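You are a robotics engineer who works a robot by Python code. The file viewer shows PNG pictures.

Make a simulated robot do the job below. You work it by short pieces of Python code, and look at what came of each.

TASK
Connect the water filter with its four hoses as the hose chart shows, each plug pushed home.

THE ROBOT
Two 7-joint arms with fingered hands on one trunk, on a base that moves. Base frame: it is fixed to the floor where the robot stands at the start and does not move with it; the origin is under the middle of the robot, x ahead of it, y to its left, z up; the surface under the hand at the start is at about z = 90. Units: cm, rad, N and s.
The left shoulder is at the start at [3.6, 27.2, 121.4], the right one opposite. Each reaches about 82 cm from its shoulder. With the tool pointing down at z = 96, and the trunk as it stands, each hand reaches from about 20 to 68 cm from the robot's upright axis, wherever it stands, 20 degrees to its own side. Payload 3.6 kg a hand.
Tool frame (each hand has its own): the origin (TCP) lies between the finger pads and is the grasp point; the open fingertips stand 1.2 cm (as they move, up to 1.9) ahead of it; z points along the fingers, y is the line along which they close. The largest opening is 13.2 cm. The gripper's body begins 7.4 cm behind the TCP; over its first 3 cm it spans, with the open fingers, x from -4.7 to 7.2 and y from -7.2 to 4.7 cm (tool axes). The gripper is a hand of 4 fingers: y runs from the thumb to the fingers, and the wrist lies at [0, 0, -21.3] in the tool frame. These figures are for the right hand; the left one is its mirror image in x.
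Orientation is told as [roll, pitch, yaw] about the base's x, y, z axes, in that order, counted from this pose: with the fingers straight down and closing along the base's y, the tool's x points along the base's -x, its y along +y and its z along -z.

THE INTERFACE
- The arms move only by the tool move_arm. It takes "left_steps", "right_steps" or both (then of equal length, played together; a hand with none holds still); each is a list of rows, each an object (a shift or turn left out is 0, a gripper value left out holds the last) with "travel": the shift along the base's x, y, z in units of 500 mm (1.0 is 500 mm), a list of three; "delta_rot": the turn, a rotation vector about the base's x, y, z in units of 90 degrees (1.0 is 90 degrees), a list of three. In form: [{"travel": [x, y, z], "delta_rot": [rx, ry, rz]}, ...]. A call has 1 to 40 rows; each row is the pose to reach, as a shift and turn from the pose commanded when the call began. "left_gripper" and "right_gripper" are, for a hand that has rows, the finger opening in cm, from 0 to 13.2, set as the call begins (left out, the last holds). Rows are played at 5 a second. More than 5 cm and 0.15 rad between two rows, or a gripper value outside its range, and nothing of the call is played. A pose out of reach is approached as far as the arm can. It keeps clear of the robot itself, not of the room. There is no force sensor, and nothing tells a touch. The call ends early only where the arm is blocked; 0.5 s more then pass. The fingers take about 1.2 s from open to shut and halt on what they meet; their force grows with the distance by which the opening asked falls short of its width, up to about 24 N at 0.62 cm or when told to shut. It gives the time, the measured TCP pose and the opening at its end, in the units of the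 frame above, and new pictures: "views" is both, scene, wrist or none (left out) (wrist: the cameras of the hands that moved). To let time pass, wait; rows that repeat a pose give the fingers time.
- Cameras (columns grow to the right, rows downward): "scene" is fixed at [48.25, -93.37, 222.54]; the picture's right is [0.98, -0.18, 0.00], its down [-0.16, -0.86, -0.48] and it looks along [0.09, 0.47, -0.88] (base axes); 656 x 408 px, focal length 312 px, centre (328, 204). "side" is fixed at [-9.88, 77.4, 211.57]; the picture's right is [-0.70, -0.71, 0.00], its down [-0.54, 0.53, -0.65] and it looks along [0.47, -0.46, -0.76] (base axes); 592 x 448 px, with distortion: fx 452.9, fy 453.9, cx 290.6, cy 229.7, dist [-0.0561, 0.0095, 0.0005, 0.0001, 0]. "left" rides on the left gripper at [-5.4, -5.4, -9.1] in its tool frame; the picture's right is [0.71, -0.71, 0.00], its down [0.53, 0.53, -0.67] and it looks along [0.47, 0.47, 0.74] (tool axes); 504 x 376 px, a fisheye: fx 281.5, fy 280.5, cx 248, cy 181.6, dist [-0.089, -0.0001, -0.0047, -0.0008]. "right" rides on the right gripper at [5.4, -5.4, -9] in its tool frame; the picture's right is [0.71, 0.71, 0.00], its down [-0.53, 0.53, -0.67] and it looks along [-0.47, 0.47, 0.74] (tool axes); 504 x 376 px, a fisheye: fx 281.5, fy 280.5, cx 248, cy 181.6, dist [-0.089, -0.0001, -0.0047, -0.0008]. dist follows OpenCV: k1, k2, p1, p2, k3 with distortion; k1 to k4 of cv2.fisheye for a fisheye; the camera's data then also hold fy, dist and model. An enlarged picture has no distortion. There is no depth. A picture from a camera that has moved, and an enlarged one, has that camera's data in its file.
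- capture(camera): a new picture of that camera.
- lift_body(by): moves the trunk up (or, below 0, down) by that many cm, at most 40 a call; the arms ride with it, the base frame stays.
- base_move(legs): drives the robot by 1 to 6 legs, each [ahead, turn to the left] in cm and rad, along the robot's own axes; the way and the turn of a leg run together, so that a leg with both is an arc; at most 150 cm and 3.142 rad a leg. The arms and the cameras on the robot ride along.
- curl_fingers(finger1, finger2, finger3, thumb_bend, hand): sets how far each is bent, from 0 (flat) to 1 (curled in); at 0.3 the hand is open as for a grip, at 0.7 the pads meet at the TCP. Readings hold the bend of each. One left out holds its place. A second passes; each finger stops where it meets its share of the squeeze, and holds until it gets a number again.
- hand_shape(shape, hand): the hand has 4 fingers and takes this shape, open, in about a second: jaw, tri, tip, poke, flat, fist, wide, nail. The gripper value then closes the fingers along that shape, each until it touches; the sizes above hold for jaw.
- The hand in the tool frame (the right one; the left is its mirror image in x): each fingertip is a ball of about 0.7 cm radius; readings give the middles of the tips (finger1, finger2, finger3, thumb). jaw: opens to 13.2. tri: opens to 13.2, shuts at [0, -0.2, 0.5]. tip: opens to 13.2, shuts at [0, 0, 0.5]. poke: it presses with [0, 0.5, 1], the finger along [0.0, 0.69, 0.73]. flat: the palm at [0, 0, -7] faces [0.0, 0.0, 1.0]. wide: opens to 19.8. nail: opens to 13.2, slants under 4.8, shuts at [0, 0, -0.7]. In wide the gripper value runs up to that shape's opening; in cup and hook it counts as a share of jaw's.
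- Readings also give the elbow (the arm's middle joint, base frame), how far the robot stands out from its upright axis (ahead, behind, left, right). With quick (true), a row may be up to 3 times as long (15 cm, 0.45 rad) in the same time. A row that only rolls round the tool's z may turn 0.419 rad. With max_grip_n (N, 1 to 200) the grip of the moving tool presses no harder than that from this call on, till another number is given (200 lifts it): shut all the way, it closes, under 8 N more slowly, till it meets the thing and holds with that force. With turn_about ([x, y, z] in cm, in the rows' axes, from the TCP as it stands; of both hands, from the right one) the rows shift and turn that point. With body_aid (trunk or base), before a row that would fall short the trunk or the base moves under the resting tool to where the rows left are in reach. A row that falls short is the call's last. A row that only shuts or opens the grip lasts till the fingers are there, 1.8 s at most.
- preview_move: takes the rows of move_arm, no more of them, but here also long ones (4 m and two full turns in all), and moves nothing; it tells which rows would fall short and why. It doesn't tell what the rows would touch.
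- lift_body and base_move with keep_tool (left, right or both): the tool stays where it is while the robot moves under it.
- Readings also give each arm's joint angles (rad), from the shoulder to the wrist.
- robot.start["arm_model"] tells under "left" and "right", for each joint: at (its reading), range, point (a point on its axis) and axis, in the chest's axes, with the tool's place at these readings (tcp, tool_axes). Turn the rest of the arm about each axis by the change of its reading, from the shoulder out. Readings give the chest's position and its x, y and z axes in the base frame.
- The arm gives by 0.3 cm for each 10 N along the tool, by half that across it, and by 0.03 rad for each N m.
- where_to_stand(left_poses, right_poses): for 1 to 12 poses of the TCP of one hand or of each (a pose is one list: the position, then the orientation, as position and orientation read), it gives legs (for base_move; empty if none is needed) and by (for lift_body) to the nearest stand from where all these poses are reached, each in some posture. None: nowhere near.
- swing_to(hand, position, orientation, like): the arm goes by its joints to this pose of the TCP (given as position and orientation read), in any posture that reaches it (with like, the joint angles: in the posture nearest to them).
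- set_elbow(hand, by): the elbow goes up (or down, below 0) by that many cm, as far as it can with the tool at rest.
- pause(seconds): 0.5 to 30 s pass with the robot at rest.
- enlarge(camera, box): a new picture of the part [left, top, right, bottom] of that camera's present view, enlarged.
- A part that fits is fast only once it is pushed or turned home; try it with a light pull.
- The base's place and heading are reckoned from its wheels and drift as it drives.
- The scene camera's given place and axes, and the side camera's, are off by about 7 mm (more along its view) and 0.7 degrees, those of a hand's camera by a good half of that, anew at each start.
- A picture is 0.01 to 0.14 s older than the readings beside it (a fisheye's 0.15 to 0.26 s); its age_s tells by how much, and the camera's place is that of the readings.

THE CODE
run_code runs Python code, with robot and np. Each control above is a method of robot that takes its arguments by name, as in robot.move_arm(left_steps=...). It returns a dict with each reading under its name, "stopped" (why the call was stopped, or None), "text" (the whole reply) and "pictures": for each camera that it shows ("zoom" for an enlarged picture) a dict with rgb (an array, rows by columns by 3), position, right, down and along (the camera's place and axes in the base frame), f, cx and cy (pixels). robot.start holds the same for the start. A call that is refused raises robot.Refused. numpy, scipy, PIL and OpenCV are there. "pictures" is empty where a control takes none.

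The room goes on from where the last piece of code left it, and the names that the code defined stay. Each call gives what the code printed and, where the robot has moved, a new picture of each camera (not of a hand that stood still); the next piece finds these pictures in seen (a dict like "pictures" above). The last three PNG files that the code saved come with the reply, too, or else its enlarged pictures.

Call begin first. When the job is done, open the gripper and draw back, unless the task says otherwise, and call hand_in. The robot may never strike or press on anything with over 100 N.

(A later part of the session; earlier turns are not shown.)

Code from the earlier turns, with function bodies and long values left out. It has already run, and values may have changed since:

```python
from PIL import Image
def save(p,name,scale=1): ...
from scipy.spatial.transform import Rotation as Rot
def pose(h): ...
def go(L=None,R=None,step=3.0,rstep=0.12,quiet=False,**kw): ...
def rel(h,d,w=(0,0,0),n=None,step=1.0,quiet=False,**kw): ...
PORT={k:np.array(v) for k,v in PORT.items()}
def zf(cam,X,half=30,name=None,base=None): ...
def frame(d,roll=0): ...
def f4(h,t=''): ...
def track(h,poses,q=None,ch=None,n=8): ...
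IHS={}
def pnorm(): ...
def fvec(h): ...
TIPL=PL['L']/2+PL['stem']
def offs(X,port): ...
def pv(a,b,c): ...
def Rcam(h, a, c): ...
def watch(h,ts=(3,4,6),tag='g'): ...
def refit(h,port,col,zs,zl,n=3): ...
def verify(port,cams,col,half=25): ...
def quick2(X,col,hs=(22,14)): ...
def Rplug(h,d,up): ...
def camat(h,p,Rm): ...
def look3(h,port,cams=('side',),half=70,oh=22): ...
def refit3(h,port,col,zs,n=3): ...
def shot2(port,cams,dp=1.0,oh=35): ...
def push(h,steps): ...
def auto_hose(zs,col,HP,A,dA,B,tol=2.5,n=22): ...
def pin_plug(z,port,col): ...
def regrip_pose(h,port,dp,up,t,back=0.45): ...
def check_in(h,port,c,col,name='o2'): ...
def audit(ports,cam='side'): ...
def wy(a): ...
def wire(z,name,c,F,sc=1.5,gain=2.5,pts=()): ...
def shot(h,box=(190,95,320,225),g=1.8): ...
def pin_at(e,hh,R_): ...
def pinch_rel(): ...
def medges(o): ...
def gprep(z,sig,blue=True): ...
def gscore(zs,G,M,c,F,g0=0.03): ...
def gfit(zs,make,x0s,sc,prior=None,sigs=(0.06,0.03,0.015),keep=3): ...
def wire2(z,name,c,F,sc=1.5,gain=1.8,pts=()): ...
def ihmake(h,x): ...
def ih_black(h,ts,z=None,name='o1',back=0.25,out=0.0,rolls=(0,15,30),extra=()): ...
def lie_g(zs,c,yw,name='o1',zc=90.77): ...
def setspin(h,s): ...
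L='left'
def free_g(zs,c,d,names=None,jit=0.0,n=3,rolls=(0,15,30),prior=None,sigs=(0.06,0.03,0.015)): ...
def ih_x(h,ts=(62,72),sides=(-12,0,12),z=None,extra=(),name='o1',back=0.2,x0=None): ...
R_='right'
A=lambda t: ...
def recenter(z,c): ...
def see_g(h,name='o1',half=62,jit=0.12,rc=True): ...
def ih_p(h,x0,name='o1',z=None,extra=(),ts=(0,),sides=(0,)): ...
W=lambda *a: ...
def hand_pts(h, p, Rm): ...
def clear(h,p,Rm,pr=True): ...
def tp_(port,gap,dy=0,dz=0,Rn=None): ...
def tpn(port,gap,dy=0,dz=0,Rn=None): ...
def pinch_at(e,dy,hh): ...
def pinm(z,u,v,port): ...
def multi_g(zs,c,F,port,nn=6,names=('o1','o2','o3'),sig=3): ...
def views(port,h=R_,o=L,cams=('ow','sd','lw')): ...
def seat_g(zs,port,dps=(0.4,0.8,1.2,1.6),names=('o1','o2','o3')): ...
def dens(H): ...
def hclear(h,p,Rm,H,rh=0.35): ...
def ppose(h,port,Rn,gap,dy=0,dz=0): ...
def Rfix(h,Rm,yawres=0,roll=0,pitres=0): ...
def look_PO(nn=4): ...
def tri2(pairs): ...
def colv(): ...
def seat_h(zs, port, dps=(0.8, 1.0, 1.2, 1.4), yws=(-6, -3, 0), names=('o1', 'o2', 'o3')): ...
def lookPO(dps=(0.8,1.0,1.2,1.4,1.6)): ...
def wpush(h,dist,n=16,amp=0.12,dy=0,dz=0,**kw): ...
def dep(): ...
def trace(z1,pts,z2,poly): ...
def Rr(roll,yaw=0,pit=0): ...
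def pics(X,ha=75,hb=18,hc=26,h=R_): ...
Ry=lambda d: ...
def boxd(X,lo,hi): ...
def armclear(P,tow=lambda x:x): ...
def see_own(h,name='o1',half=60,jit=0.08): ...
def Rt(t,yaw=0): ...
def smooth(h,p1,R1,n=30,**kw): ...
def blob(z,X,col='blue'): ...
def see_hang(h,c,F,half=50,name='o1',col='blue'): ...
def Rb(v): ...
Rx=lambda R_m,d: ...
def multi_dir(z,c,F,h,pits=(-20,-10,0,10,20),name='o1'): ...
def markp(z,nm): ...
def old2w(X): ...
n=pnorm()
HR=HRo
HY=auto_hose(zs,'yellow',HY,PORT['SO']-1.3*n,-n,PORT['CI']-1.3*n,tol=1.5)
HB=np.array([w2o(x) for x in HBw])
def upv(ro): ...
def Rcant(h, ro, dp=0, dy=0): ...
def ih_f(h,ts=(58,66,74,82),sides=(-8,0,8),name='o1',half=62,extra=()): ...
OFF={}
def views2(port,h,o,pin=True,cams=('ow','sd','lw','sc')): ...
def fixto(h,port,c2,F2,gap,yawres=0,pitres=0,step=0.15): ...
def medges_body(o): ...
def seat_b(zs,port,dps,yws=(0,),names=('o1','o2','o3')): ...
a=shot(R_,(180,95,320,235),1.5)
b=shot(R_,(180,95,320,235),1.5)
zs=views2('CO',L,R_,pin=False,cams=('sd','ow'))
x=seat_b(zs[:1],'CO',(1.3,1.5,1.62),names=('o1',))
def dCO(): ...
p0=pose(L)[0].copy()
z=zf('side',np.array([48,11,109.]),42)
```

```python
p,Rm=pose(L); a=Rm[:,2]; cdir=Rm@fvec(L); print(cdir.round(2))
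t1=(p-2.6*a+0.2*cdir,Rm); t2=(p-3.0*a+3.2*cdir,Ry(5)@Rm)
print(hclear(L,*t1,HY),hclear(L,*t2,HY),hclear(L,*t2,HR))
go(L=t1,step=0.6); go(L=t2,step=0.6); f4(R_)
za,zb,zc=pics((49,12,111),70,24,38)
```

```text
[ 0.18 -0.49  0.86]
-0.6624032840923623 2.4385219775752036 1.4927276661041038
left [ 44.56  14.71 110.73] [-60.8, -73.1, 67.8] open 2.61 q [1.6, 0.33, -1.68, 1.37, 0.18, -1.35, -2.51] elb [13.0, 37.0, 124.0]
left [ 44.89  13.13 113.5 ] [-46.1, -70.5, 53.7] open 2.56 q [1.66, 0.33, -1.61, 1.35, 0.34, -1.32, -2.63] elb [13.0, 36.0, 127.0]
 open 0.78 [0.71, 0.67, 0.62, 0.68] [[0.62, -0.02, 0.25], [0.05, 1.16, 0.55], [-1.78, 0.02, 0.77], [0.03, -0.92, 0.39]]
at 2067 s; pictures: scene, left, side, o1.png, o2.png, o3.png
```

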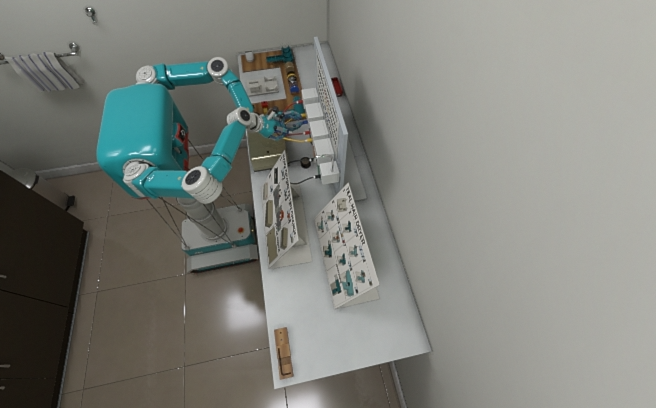

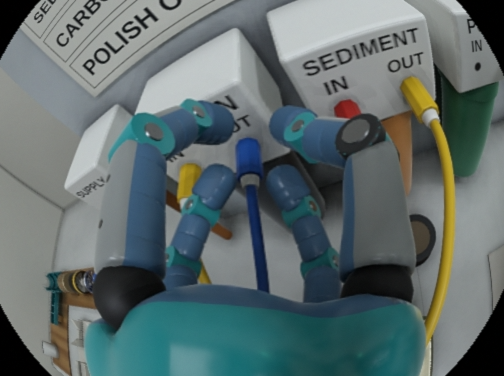

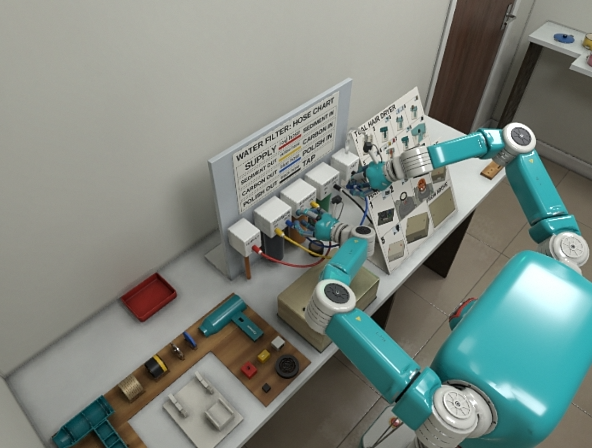

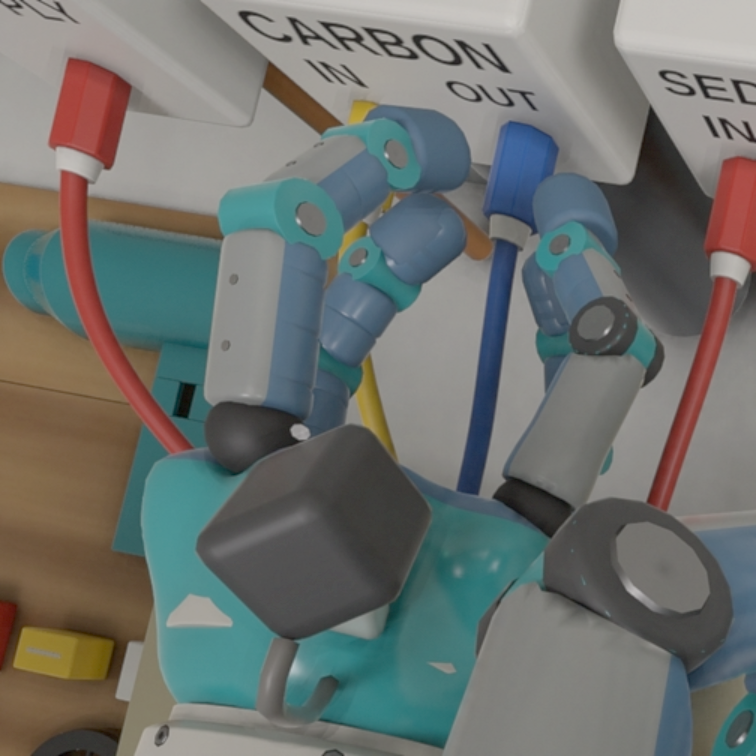

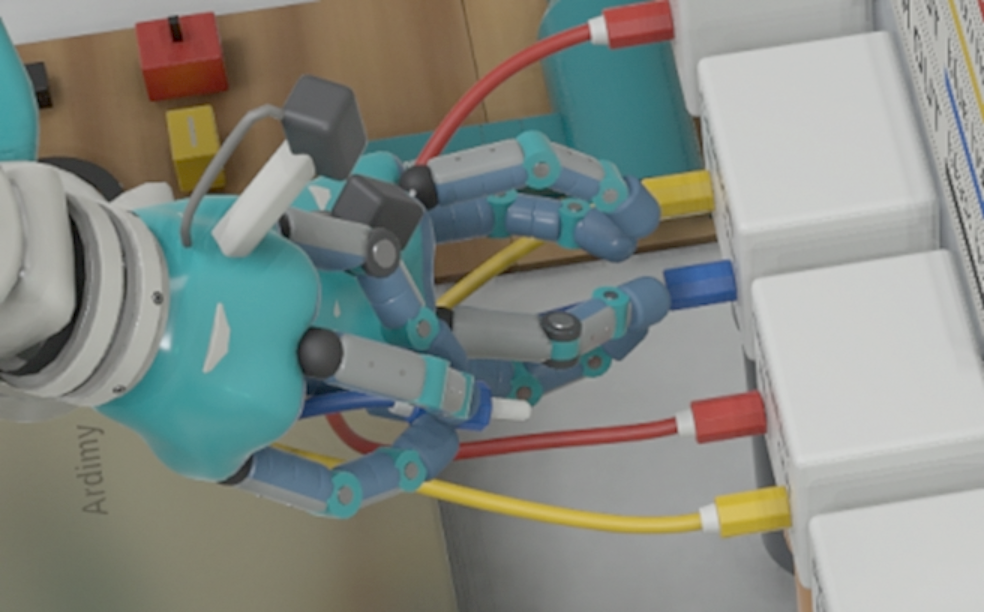

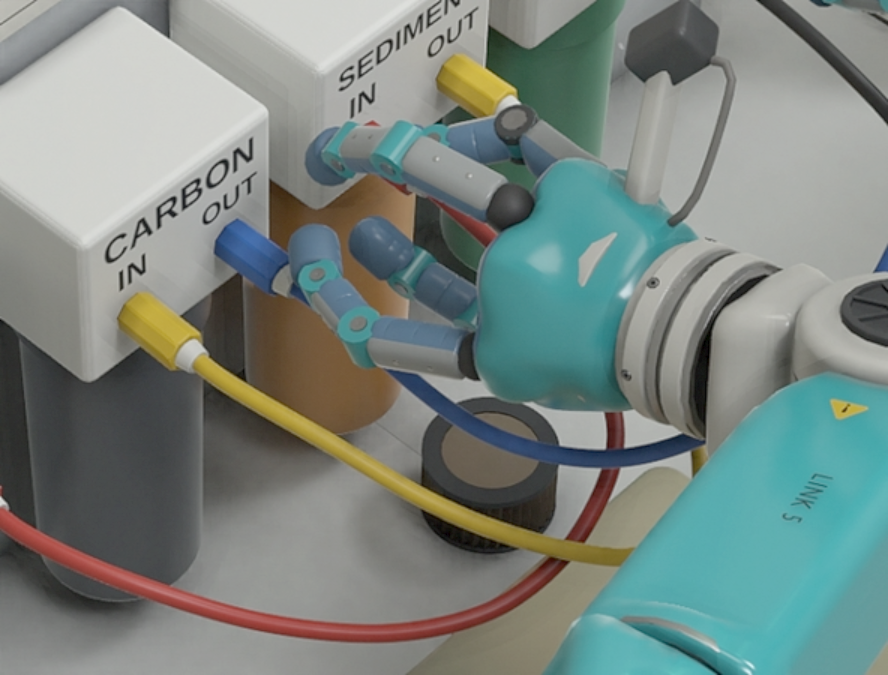

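```python
p,Rm=pose(L); go(L=(p+np.array([0,2.5,6]),Rm),step=1.5)
t=(W(47,27,127),Rcam(L,[0.72,-0.35,-0.6],[0.6,-0.1,0.8])); track(L,[t]); go(L=t); f4(R_)
x=ih_f(R_,ts=(62,70,78),sides=(0,8,16))
for ro in (-30,-45,-60,-75):
    Rn=Rplug(R_,n,upv(ro)); print(ro,[(round(clear(R_,ppose(R_,'PI',Rn,g),Rn,pr=False)['sign'],2),round(hclear(R_,ppose(R_,'PI',Rn,g),Rn,HY),2),round(hclear(R_,ppose(R_,'PI',Rn,g),Rn,HB),2)) for g in (0.5,-1.62)],Rn[:,2].round(2))
    track(R_,[(ppose(R_,'PI',Rn,1.5,2,9),Rn),(ppose(R_,'PI',Rn,-1.62),Rn)])
z=zf('side',np.array([48,5,112.]),50); save(z,'o3.png',1.5)
```

```text
left [ 44.77  15.64 119.42] [-46.1, -70.6, 53.6] open 2.56 q [1.74, 0.45, -1.56, 1.44, 0.42, -1.32, -2.7] elb [13.0, 39.0, 130.0]
left [ 38.2  28.8 127. ] [ 2.2   1.11 -1.97  1.75  1.57 -0.52 -2.98] err 0.5 margin 0.00 elbow [  1.  55. 144.] wrist [ 23.  36. 139.]
left [ 38.55  28.34 126.81] [-47.2, -29.2, 41.9] open 2.56 q [1.98, 1.13, -1.64, 1.73, 1.45, -0.72, -3.01] elb [3.0, 56.0, 140.0]
 open 0.8 [0.71, 0.67, 0.62, 0.67] [[0.62, -0.02, 0.25], [-0.04, 1.07, 0.53], [-1.78, 0.02, 0.77], [0.03, -0.92, 0.39]]
right ih tilt 70.9 back 0.56 out 0.47 lat -0.32 side 9.1 roll -3 score 59.8 (lat0 -0.36 out0 0.46)
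-30 [(np.float64(-0.35), np.float64(3.03), np.float64(0.38)), (np.float64(-0.01), np.float64(2.5), np.float64(0.32))] [ 0.93 -0.04 -0.35]
right [ 44.5  -0.8 119.7] [ 1.85  0.77 -1.72  1.69 -2.53  1.16  0.36] err 0.0 margin 0.32 elbow [ 12. -25. 136.] wrist [ 25.  -0. 127.]
right [ 47.7  -2.7 110.7] [ 1.75  0.69 -1.88  1.55 -2.69  1.03  0.53] err 0.0 margin 0.15 elbow [ 14. -23. 131.] wrist [ 28.  -2. 118.]
-45 [(np.float64(0.23), np.float64(2.02), np.float64(1.23)), (np.float64(1.27), np.float64(1.57), np.float64(1.27))] [ 0.94 -0.13 -0.33]
right [ 44.5  -0.6 119.7] [ 1.92  0.7  -1.81  1.65 -2.49  1.23  0.19] err 0.0 margin 0.35 elbow [ 12. -22. 137.] wrist [ 25.   2. 127.]
right [ 47.7  -2.5 110.7] [ 1.81  0.6  -1.97  1.51 -2.63  1.11  0.36] err 0.0 margin 0.21 elbow [ 14. -21. 132.] wrist [ 28.   0. 118.]
-60 [(np.float64(0.62), np.float64(1.43), np.float64(1.96)), (np.float64(2.21), np.float64(1.01), np.float64(2.06))] [ 0.94 -0.21 -0.28]
right [ 44.5  -0.4 119.7] [ 1.97  0.62 -1.9   1.61 -2.47  1.3   0.03] err 0.0 margin 0.37 elbow [ 12. -19. 138.] wrist [ 24.   4. 126.]
right [ 47.7  -2.3 110.7] [ 1.84  0.52 -2.05  1.46 -2.59  1.19  0.19] err 0.0 margin 0.25 elbow [ 14. -18. 133.] wrist [ 28.   2. 117.]
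-75 [(np.float64(1.48), np.float64(1.54), np.float64(1.83)), (np.float64(2.76), np.float64(0.86), np.float64(2.15))] [ 0.94 -0.27 -0.21]
right [ 44.5  -0.2 119.5] [ 2.01  0.54 -1.99  1.57 -2.47  1.36 -0.12] err 0.0 margin 0.37 elbow [ 12. -17. 138.] wrist [ 24.   6. 124.]
right [ 47.7  -2.1 110.5] [ 1.85  0.44 -2.11  1.41 -2.58  1.26  0.01] err 0.0 margin 0.26 elbow [ 14. -15. 132.] wrist [ 28.   4. 115.]
at 2071 s; pictures: scene, left, side, o1.png, o3.png
```

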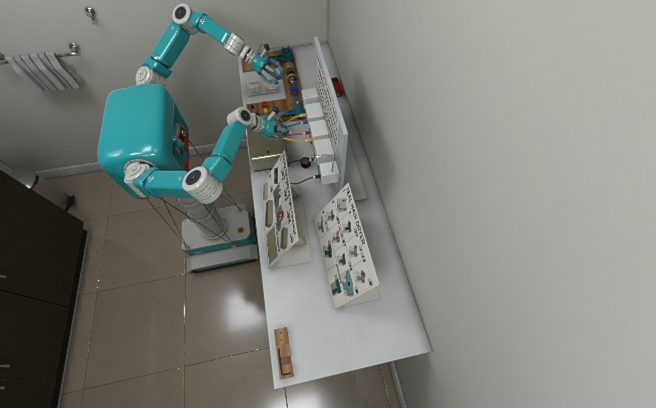

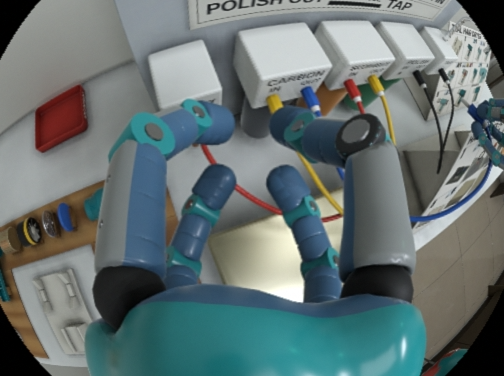

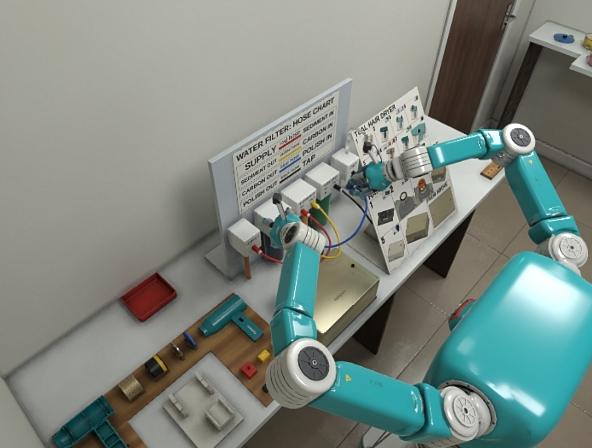

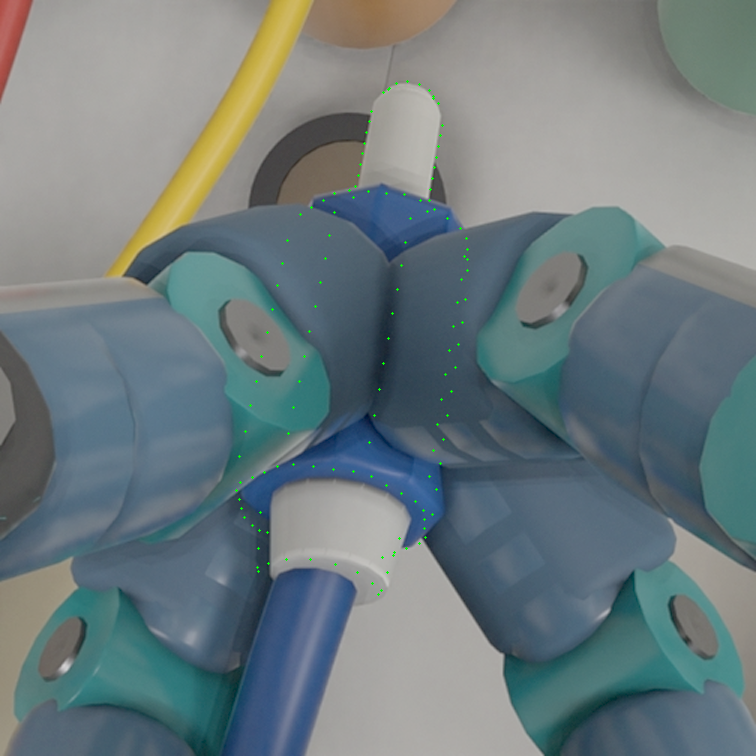

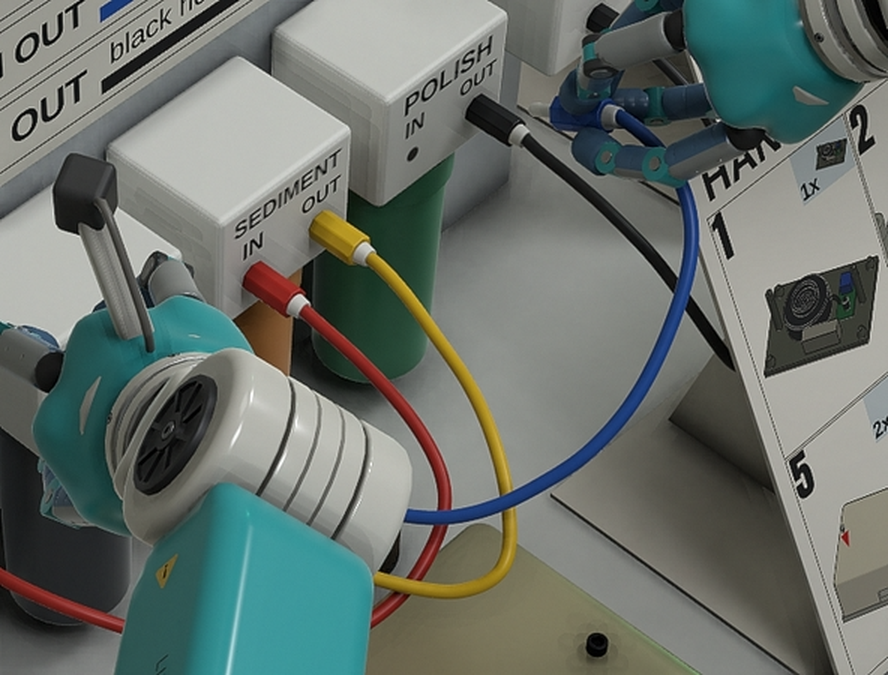

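```python
RI=Rplug(R_,n,upv(-62))
WPI=[(2.0,3,11),(1.0,2.5,7),(0.8,2,4.5),(0.6,1.4,2.5),(0.5,0.7,1.0),(0.5,0,0)]
for a in WPI:
    pp=ppose(R_,'PI',RI,*a); c=clear(R_,pp,RI,pr=False); print(a,'sign %.2f heads %.2f yellow %.2f red %.2f black %.2f'%(c['sign'],c['heads'],hclear(R_,pp,RI,HY),hclear(R_,pp,RI,HR),hclear(R_,pp,RI,HB)))
go(R=(ppose(R_,'PI',RI,*WPI[0]),RI),step=1.0,rstep=0.06); go(R=(ppose(R_,'PI',RI,*WPI[1]),RI),step=0.8); f4(R_)
x=ih_f(R_,ts=(66,74),sides=(4,12))
za=zf('side',np.array([48,0,112.]),42); save(za,'o2.png',1.5); zb=zf('scene',np.array([48,0,112.]),26); save(zb,'o3.png',1.5)
```

```text
(2.0, 3, 11) sign 5.29 heads 6.74 yellow 9.45 red 10.87 black 10.16
(1.0, 2.5, 7) sign 4.47 heads 4.03 yellow 6.05 red 7.36 black 6.68
(0.8, 2, 4.5) sign 2.64 heads 3.37 yellow 3.60 red 5.70 black 4.77
(0.6, 1.4, 2.5) sign 1.52 heads 3.17 yellow 1.83 red 4.99 black 3.48
(0.5, 0.7, 1.0) sign 1.04 heads 3.07 yellow 1.10 red 5.15 black 2.72
(0.5, 0, 0) sign 0.72 heads 3.07 yellow 1.40 red 5.22 black 2.04
right [ 43.85   0.53 121.62] [56.6, 61.0, -133.3] open 0.72 q [2.0, 0.61, -1.86, 1.6, -2.44, 1.34, -0.04] elb [12.0, -19.0, 139.0]
right [ 44.84   0.37 117.79] [56.5, 60.8, -133.0] open 0.74 q [1.92, 0.58, -1.88, 1.58, -2.51, 1.33, 0.01] elb [13.0, -19.0, 136.0]
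 open 0.74 [0.71, 0.67, 0.62, 0.68] [[0.62, -0.02, 0.25], [0.02, 1.23, 0.58], [-1.78, 0.02, 0.77], [0.03, -0.92, 0.39]]
right ih tilt 72.7 back 0.61 out 0.39 lat -0.29 side 7.1 roll 28 score 59.0 (lat0 -0.30 out0 0.52)
at 2078 s; pictures: scene, right, side, o1.png, o2.png, o3.png
```

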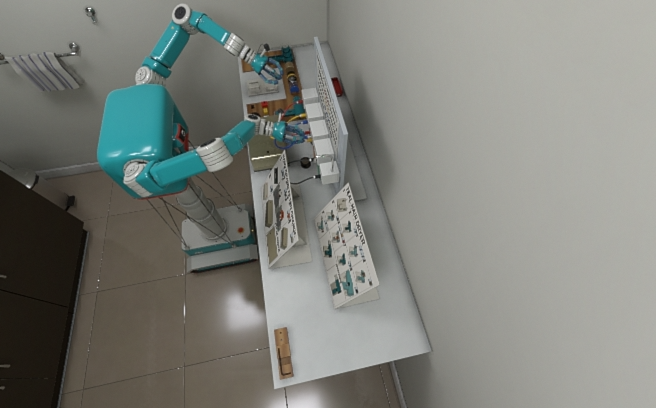

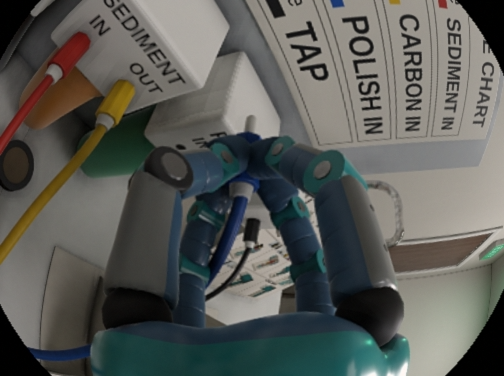

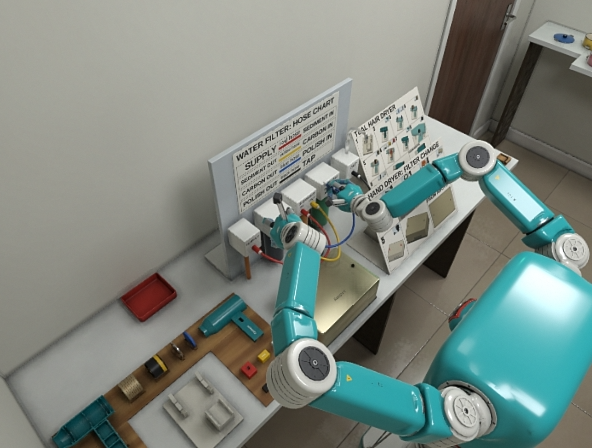

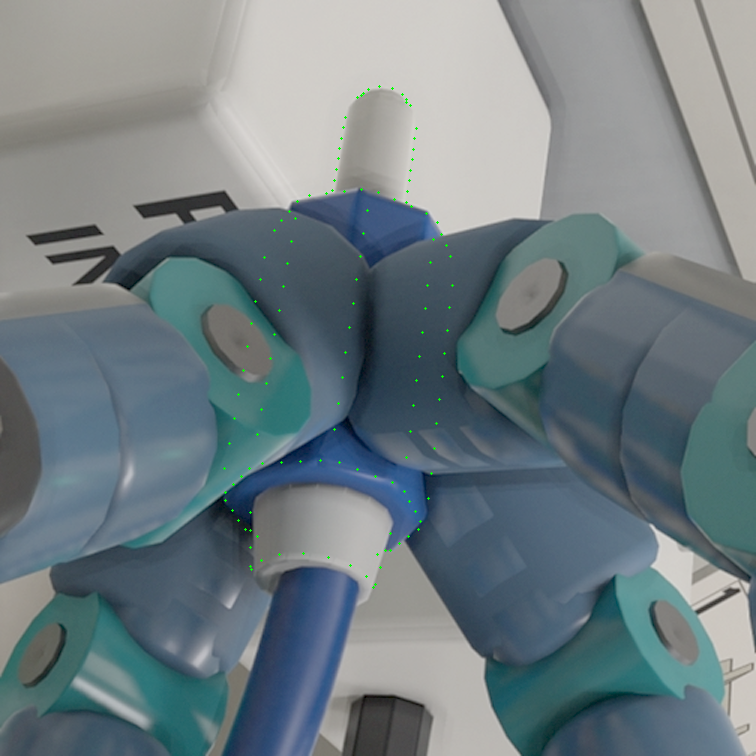

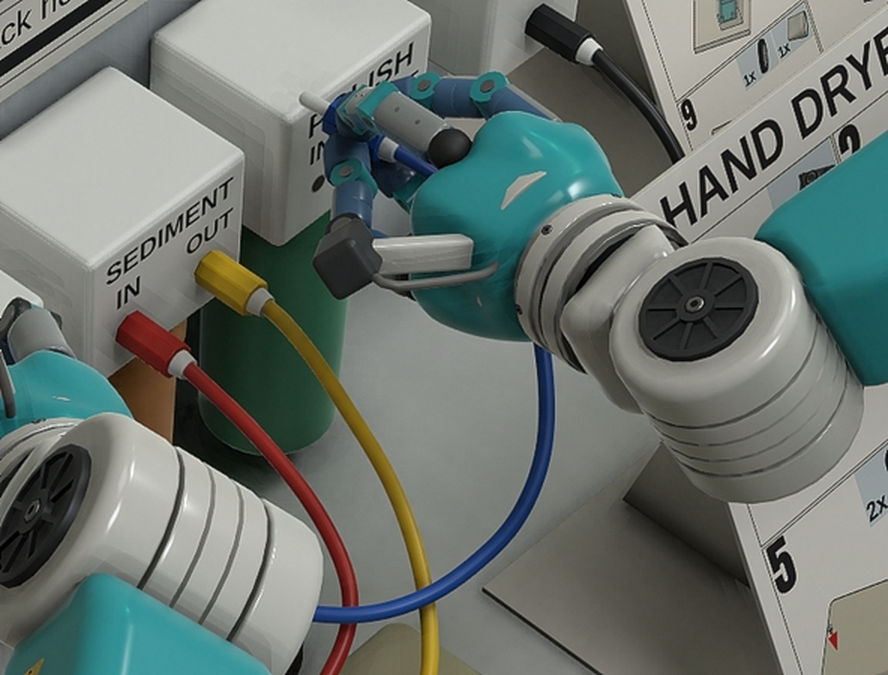

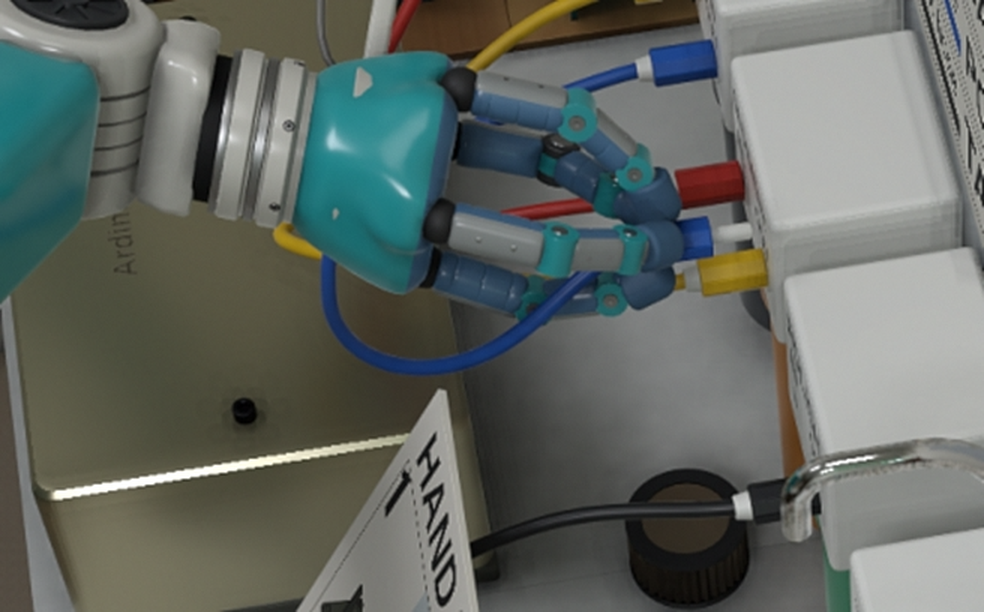

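```python
f4(R_)
a=WPI[2]; go(R=(ppose(R_,'PI',RI,*a),RI),step=0.8)
f4(R_)
_=pics((52,-3,112),80,16,20)
```

```text
open 0.74 [0.71, 0.67, 0.62, 0.68] [[0.62, -0.02, 0.25], [0.02, 1.23, 0.58], [-1.78, 0.02, 0.77], [0.03, -0.92, 0.39]]
right [ 44.91  -0.42 115.22] [57.1, 61.1, -131.9] open 0.74 q [1.88, 0.57, -1.91, 1.59, -2.57, 1.32, 0.06] elb [14.0, -19.0, 135.0]
 open 0.74 [0.71, 0.67, 0.62, 0.68] [[0.62, -0.02, 0.25], [0.02, 1.23, 0.58], [-1.78, 0.02, 0.77], [0.03, -0.92, 0.39]]
at 2079 s; pictures: scene, right, side, o1.png, o2.png, o3.png
```

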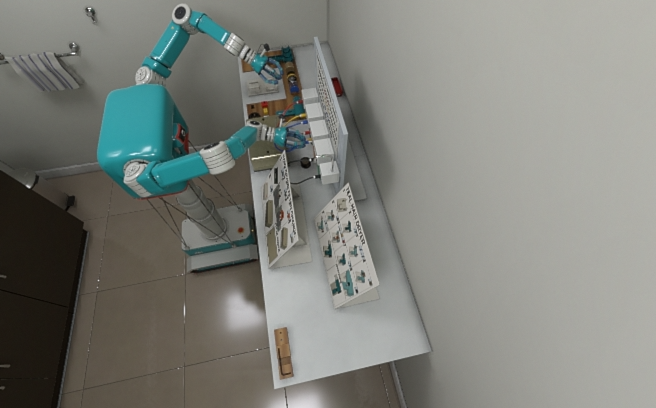

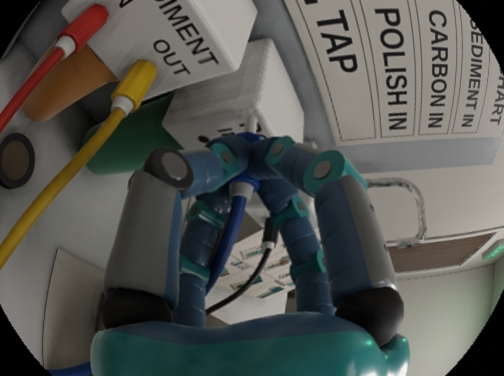

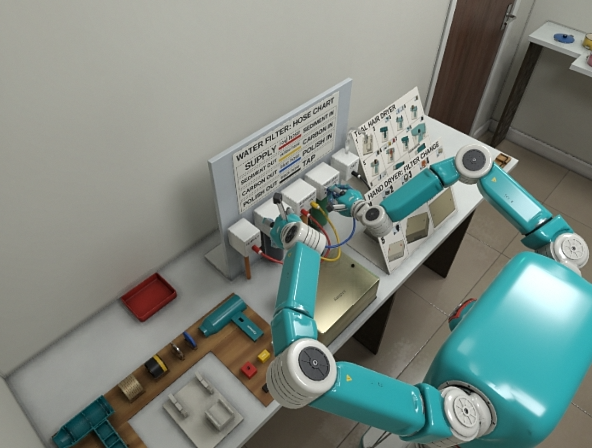

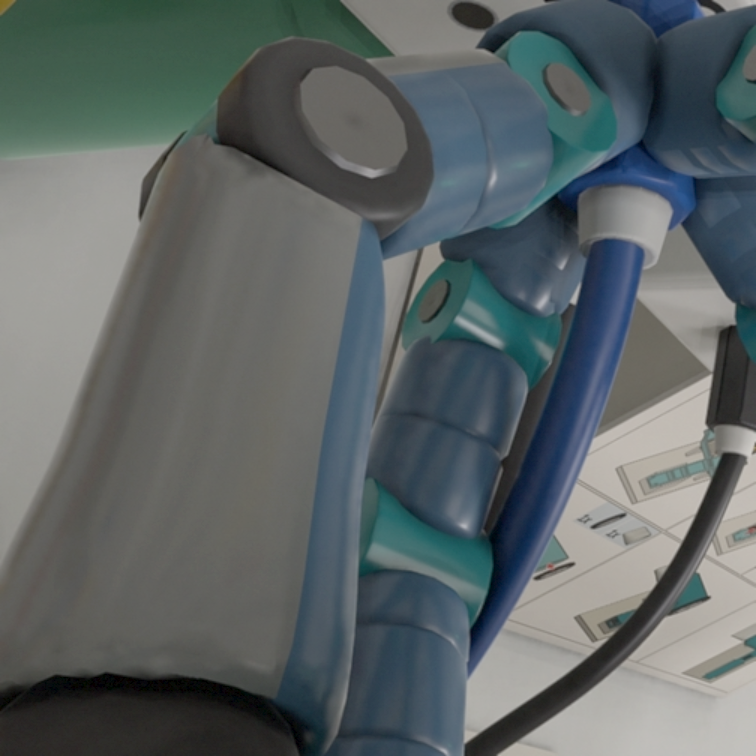

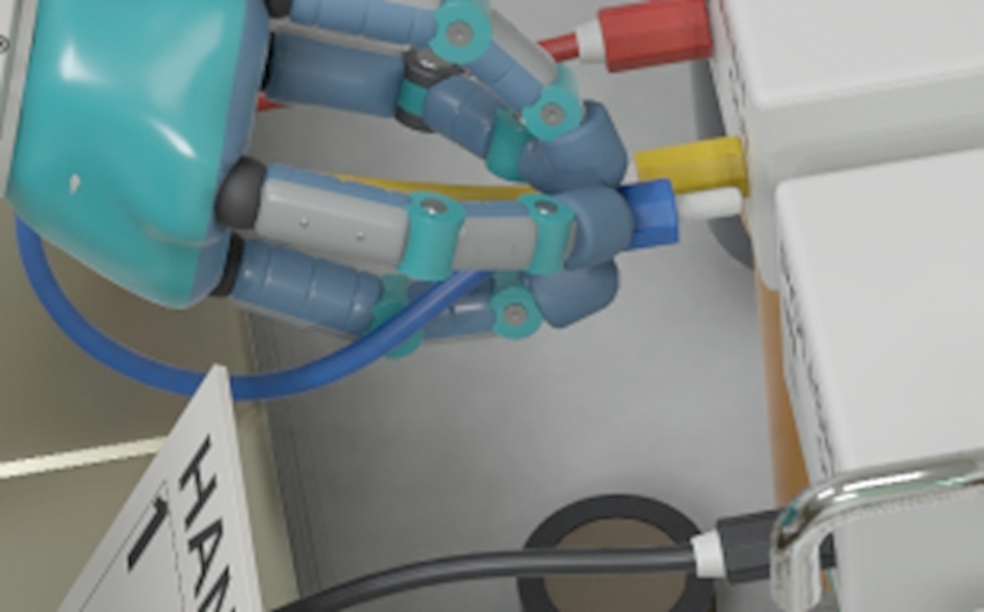

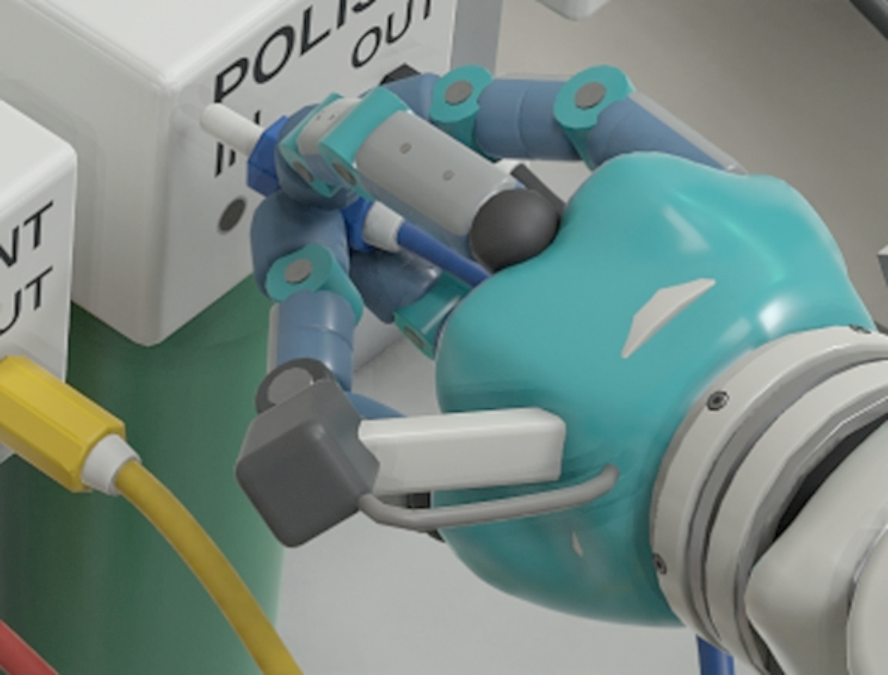

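```python
for a in WPI[3:5]:
    p=ppose(R_,'PI',RI,*a); clear(R_,p,RI); go(R=(p,RI),step=0.6)
    f4(R_)
_=pics((50,-4,111),80,18,22)
```

```text
right [ 54.1  -2.7 113.2] {'sign': np.float64(1.6), 'heads': np.float64(3.21), 'panel': 9, 'spout': 9}
right [ 45.57  -0.84 113.25] [57.1, 61.0, -132.4] open 0.74 q [1.84, 0.56, -1.92, 1.56, -2.6, 1.31, 0.08] elb [14.0, -19.0, 133.0]
 open 0.74 [0.71, 0.67, 0.62, 0.68] [[0.62, -0.02, 0.25], [0.02, 1.23, 0.58], [-1.78, 0.02, 0.77], [0.03, -0.92, 0.39]]
right [ 54.3  -3.4 111.7] {'sign': np.float64(1.06), 'heads': np.float64(3.11), 'panel': 9, 'spout': 9}
right [ 45.44  -1.94 111.71] [56.3, 60.8, -133.6] open 0.74 q [1.81, 0.56, -1.94, 1.57, -2.62, 1.32, 0.1] elb [14.0, -19.0, 132.0]
 open 0.74 [0.71, 0.67, 0.62, 0.68] [[0.62, -0.02, 0.25], [0.02, 1.23, 0.58], [-1.78, 0.02, 0.77], [0.03, -0.92, 0.39]]
at 2082 s; pictures: scene, right, side, o1.png, o2.png, o3.png
```

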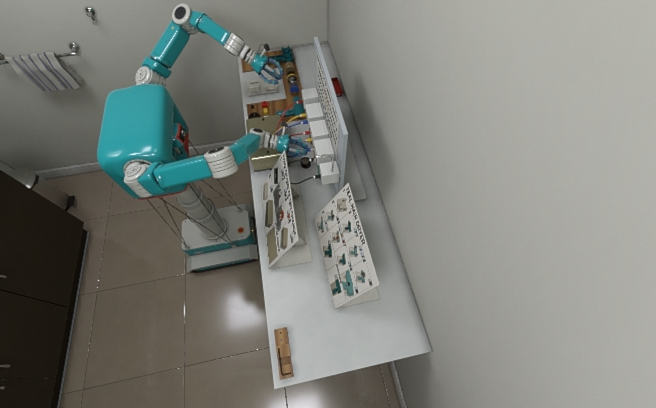

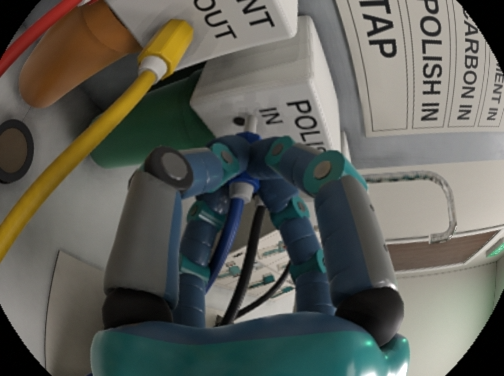

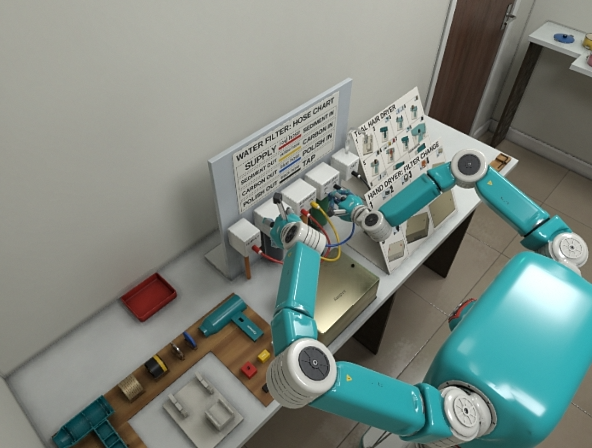

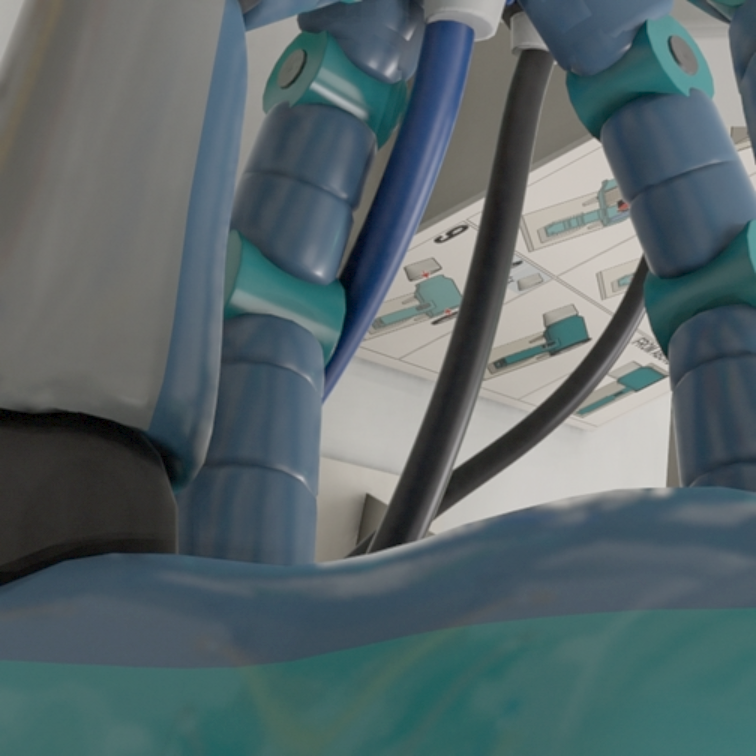

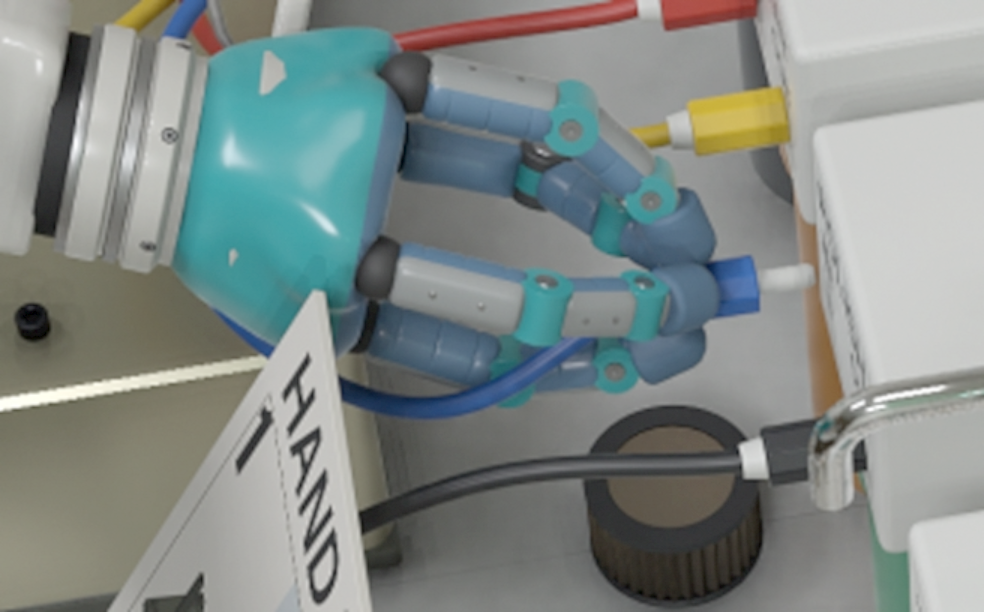

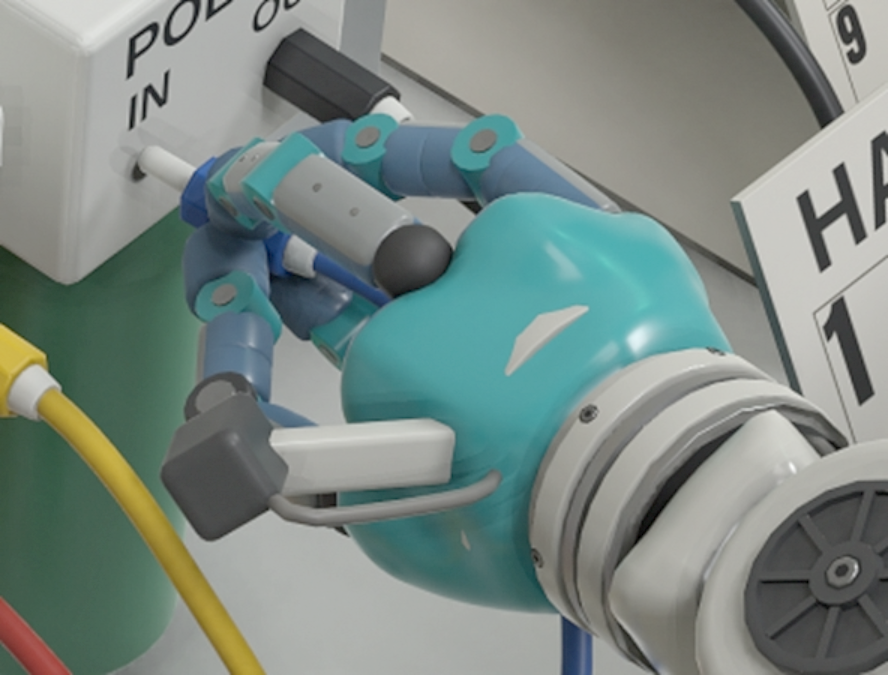

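```python
p=ppose(R_,'PI',RI,*WPI[4]); print(p.round(2),pose(R_)[0].round(2), np.degrees(Rot.from_matrix(pose(R_)[1]@RI.T).as_rotvec()).round(1))
go(R=(p,RI),step=0.3)
print(p.round(2),pose(R_)[0].round(2), np.degrees(Rot.from_matrix(pose(R_)[1]@RI.T).as_rotvec()).round(1))
clear(R_,*pose(R_))
```

```text
[ 45.48  -1.62 111.73] [ 45.44  -1.94 111.71] [-0.   0.2 -0.5]
right [ 45.52  -1.39 111.62] [56.2, 60.8, -133.2] open 0.74 q [1.81, 0.56, -1.93, 1.56, -2.62, 1.31, 0.1] elb [14.0, -19.0, 132.0]
[ 45.48  -1.62 111.73] [ 45.52  -1.39 111.62] [0.  0.2 0. ]
right [ 54.3  -3.2 111.6] {'sign': np.float64(1.3), 'heads': np.float64(3.07), 'panel': 9, 'spout': 9}
at 2082 s; pictures: scene, right, side
```

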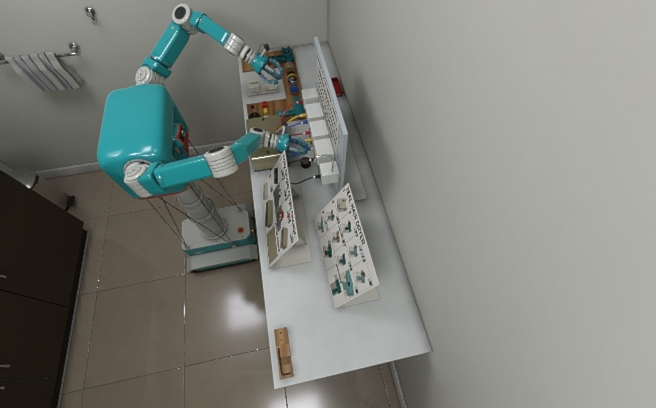

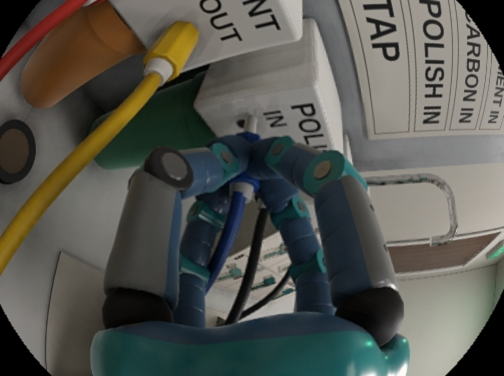

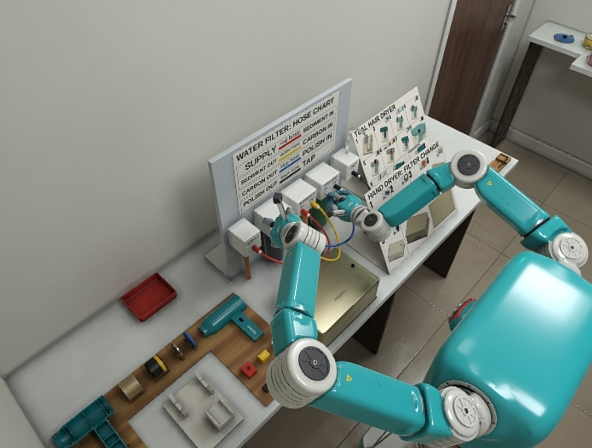

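```python
p=ppose(R_,'PI',RI,0.7,0,0); clear(R_,p,RI); go(R=(p,RI),step=0.3)
print(p.round(2),pose(R_)[0].round(2), np.degrees(Rot.from_matrix(pose(R_)[1]@RI.T).as_rotvec()).round(1))
OFF.clear(); zs=views2('PI',R_,L,cams=('sd','lw','sc'))
p,Rm=pose(R_); c=p+Rm@IHS[R_][0]; F=Rm@IHS[R_][1]
c2,F2,of=multi_g(zs,c,F,'PI')
```

```text
right [ 54.1  -4.1 110.7] {'sign': np.float64(0.59), 'heads': np.float64(3.31), 'panel': 9, 'spout': 9}
right [ 45.28  -2.49 110.76] [56.9, 61.0, -132.4] open 0.74 q [1.8, 0.58, -1.95, 1.59, -2.66, 1.32, 0.12] elb [14.0, -20.0, 132.0]
[ 45.3   -2.33 110.73] [ 45.28  -2.49 110.76] [-0.  -0.2  0.2]
sd hole [387. 309.] area 1.03 [ 0. -0.  0.]
lw hole [382. 287.] area 1.10 [0.2  0.12 0.17]
tip offs [-0.44 -0.1   0.14] dir [ 1.5 -0.8] score 143
at 2084 s; pictures: scene, right, side, o1.png, o2.png, o3.png
```

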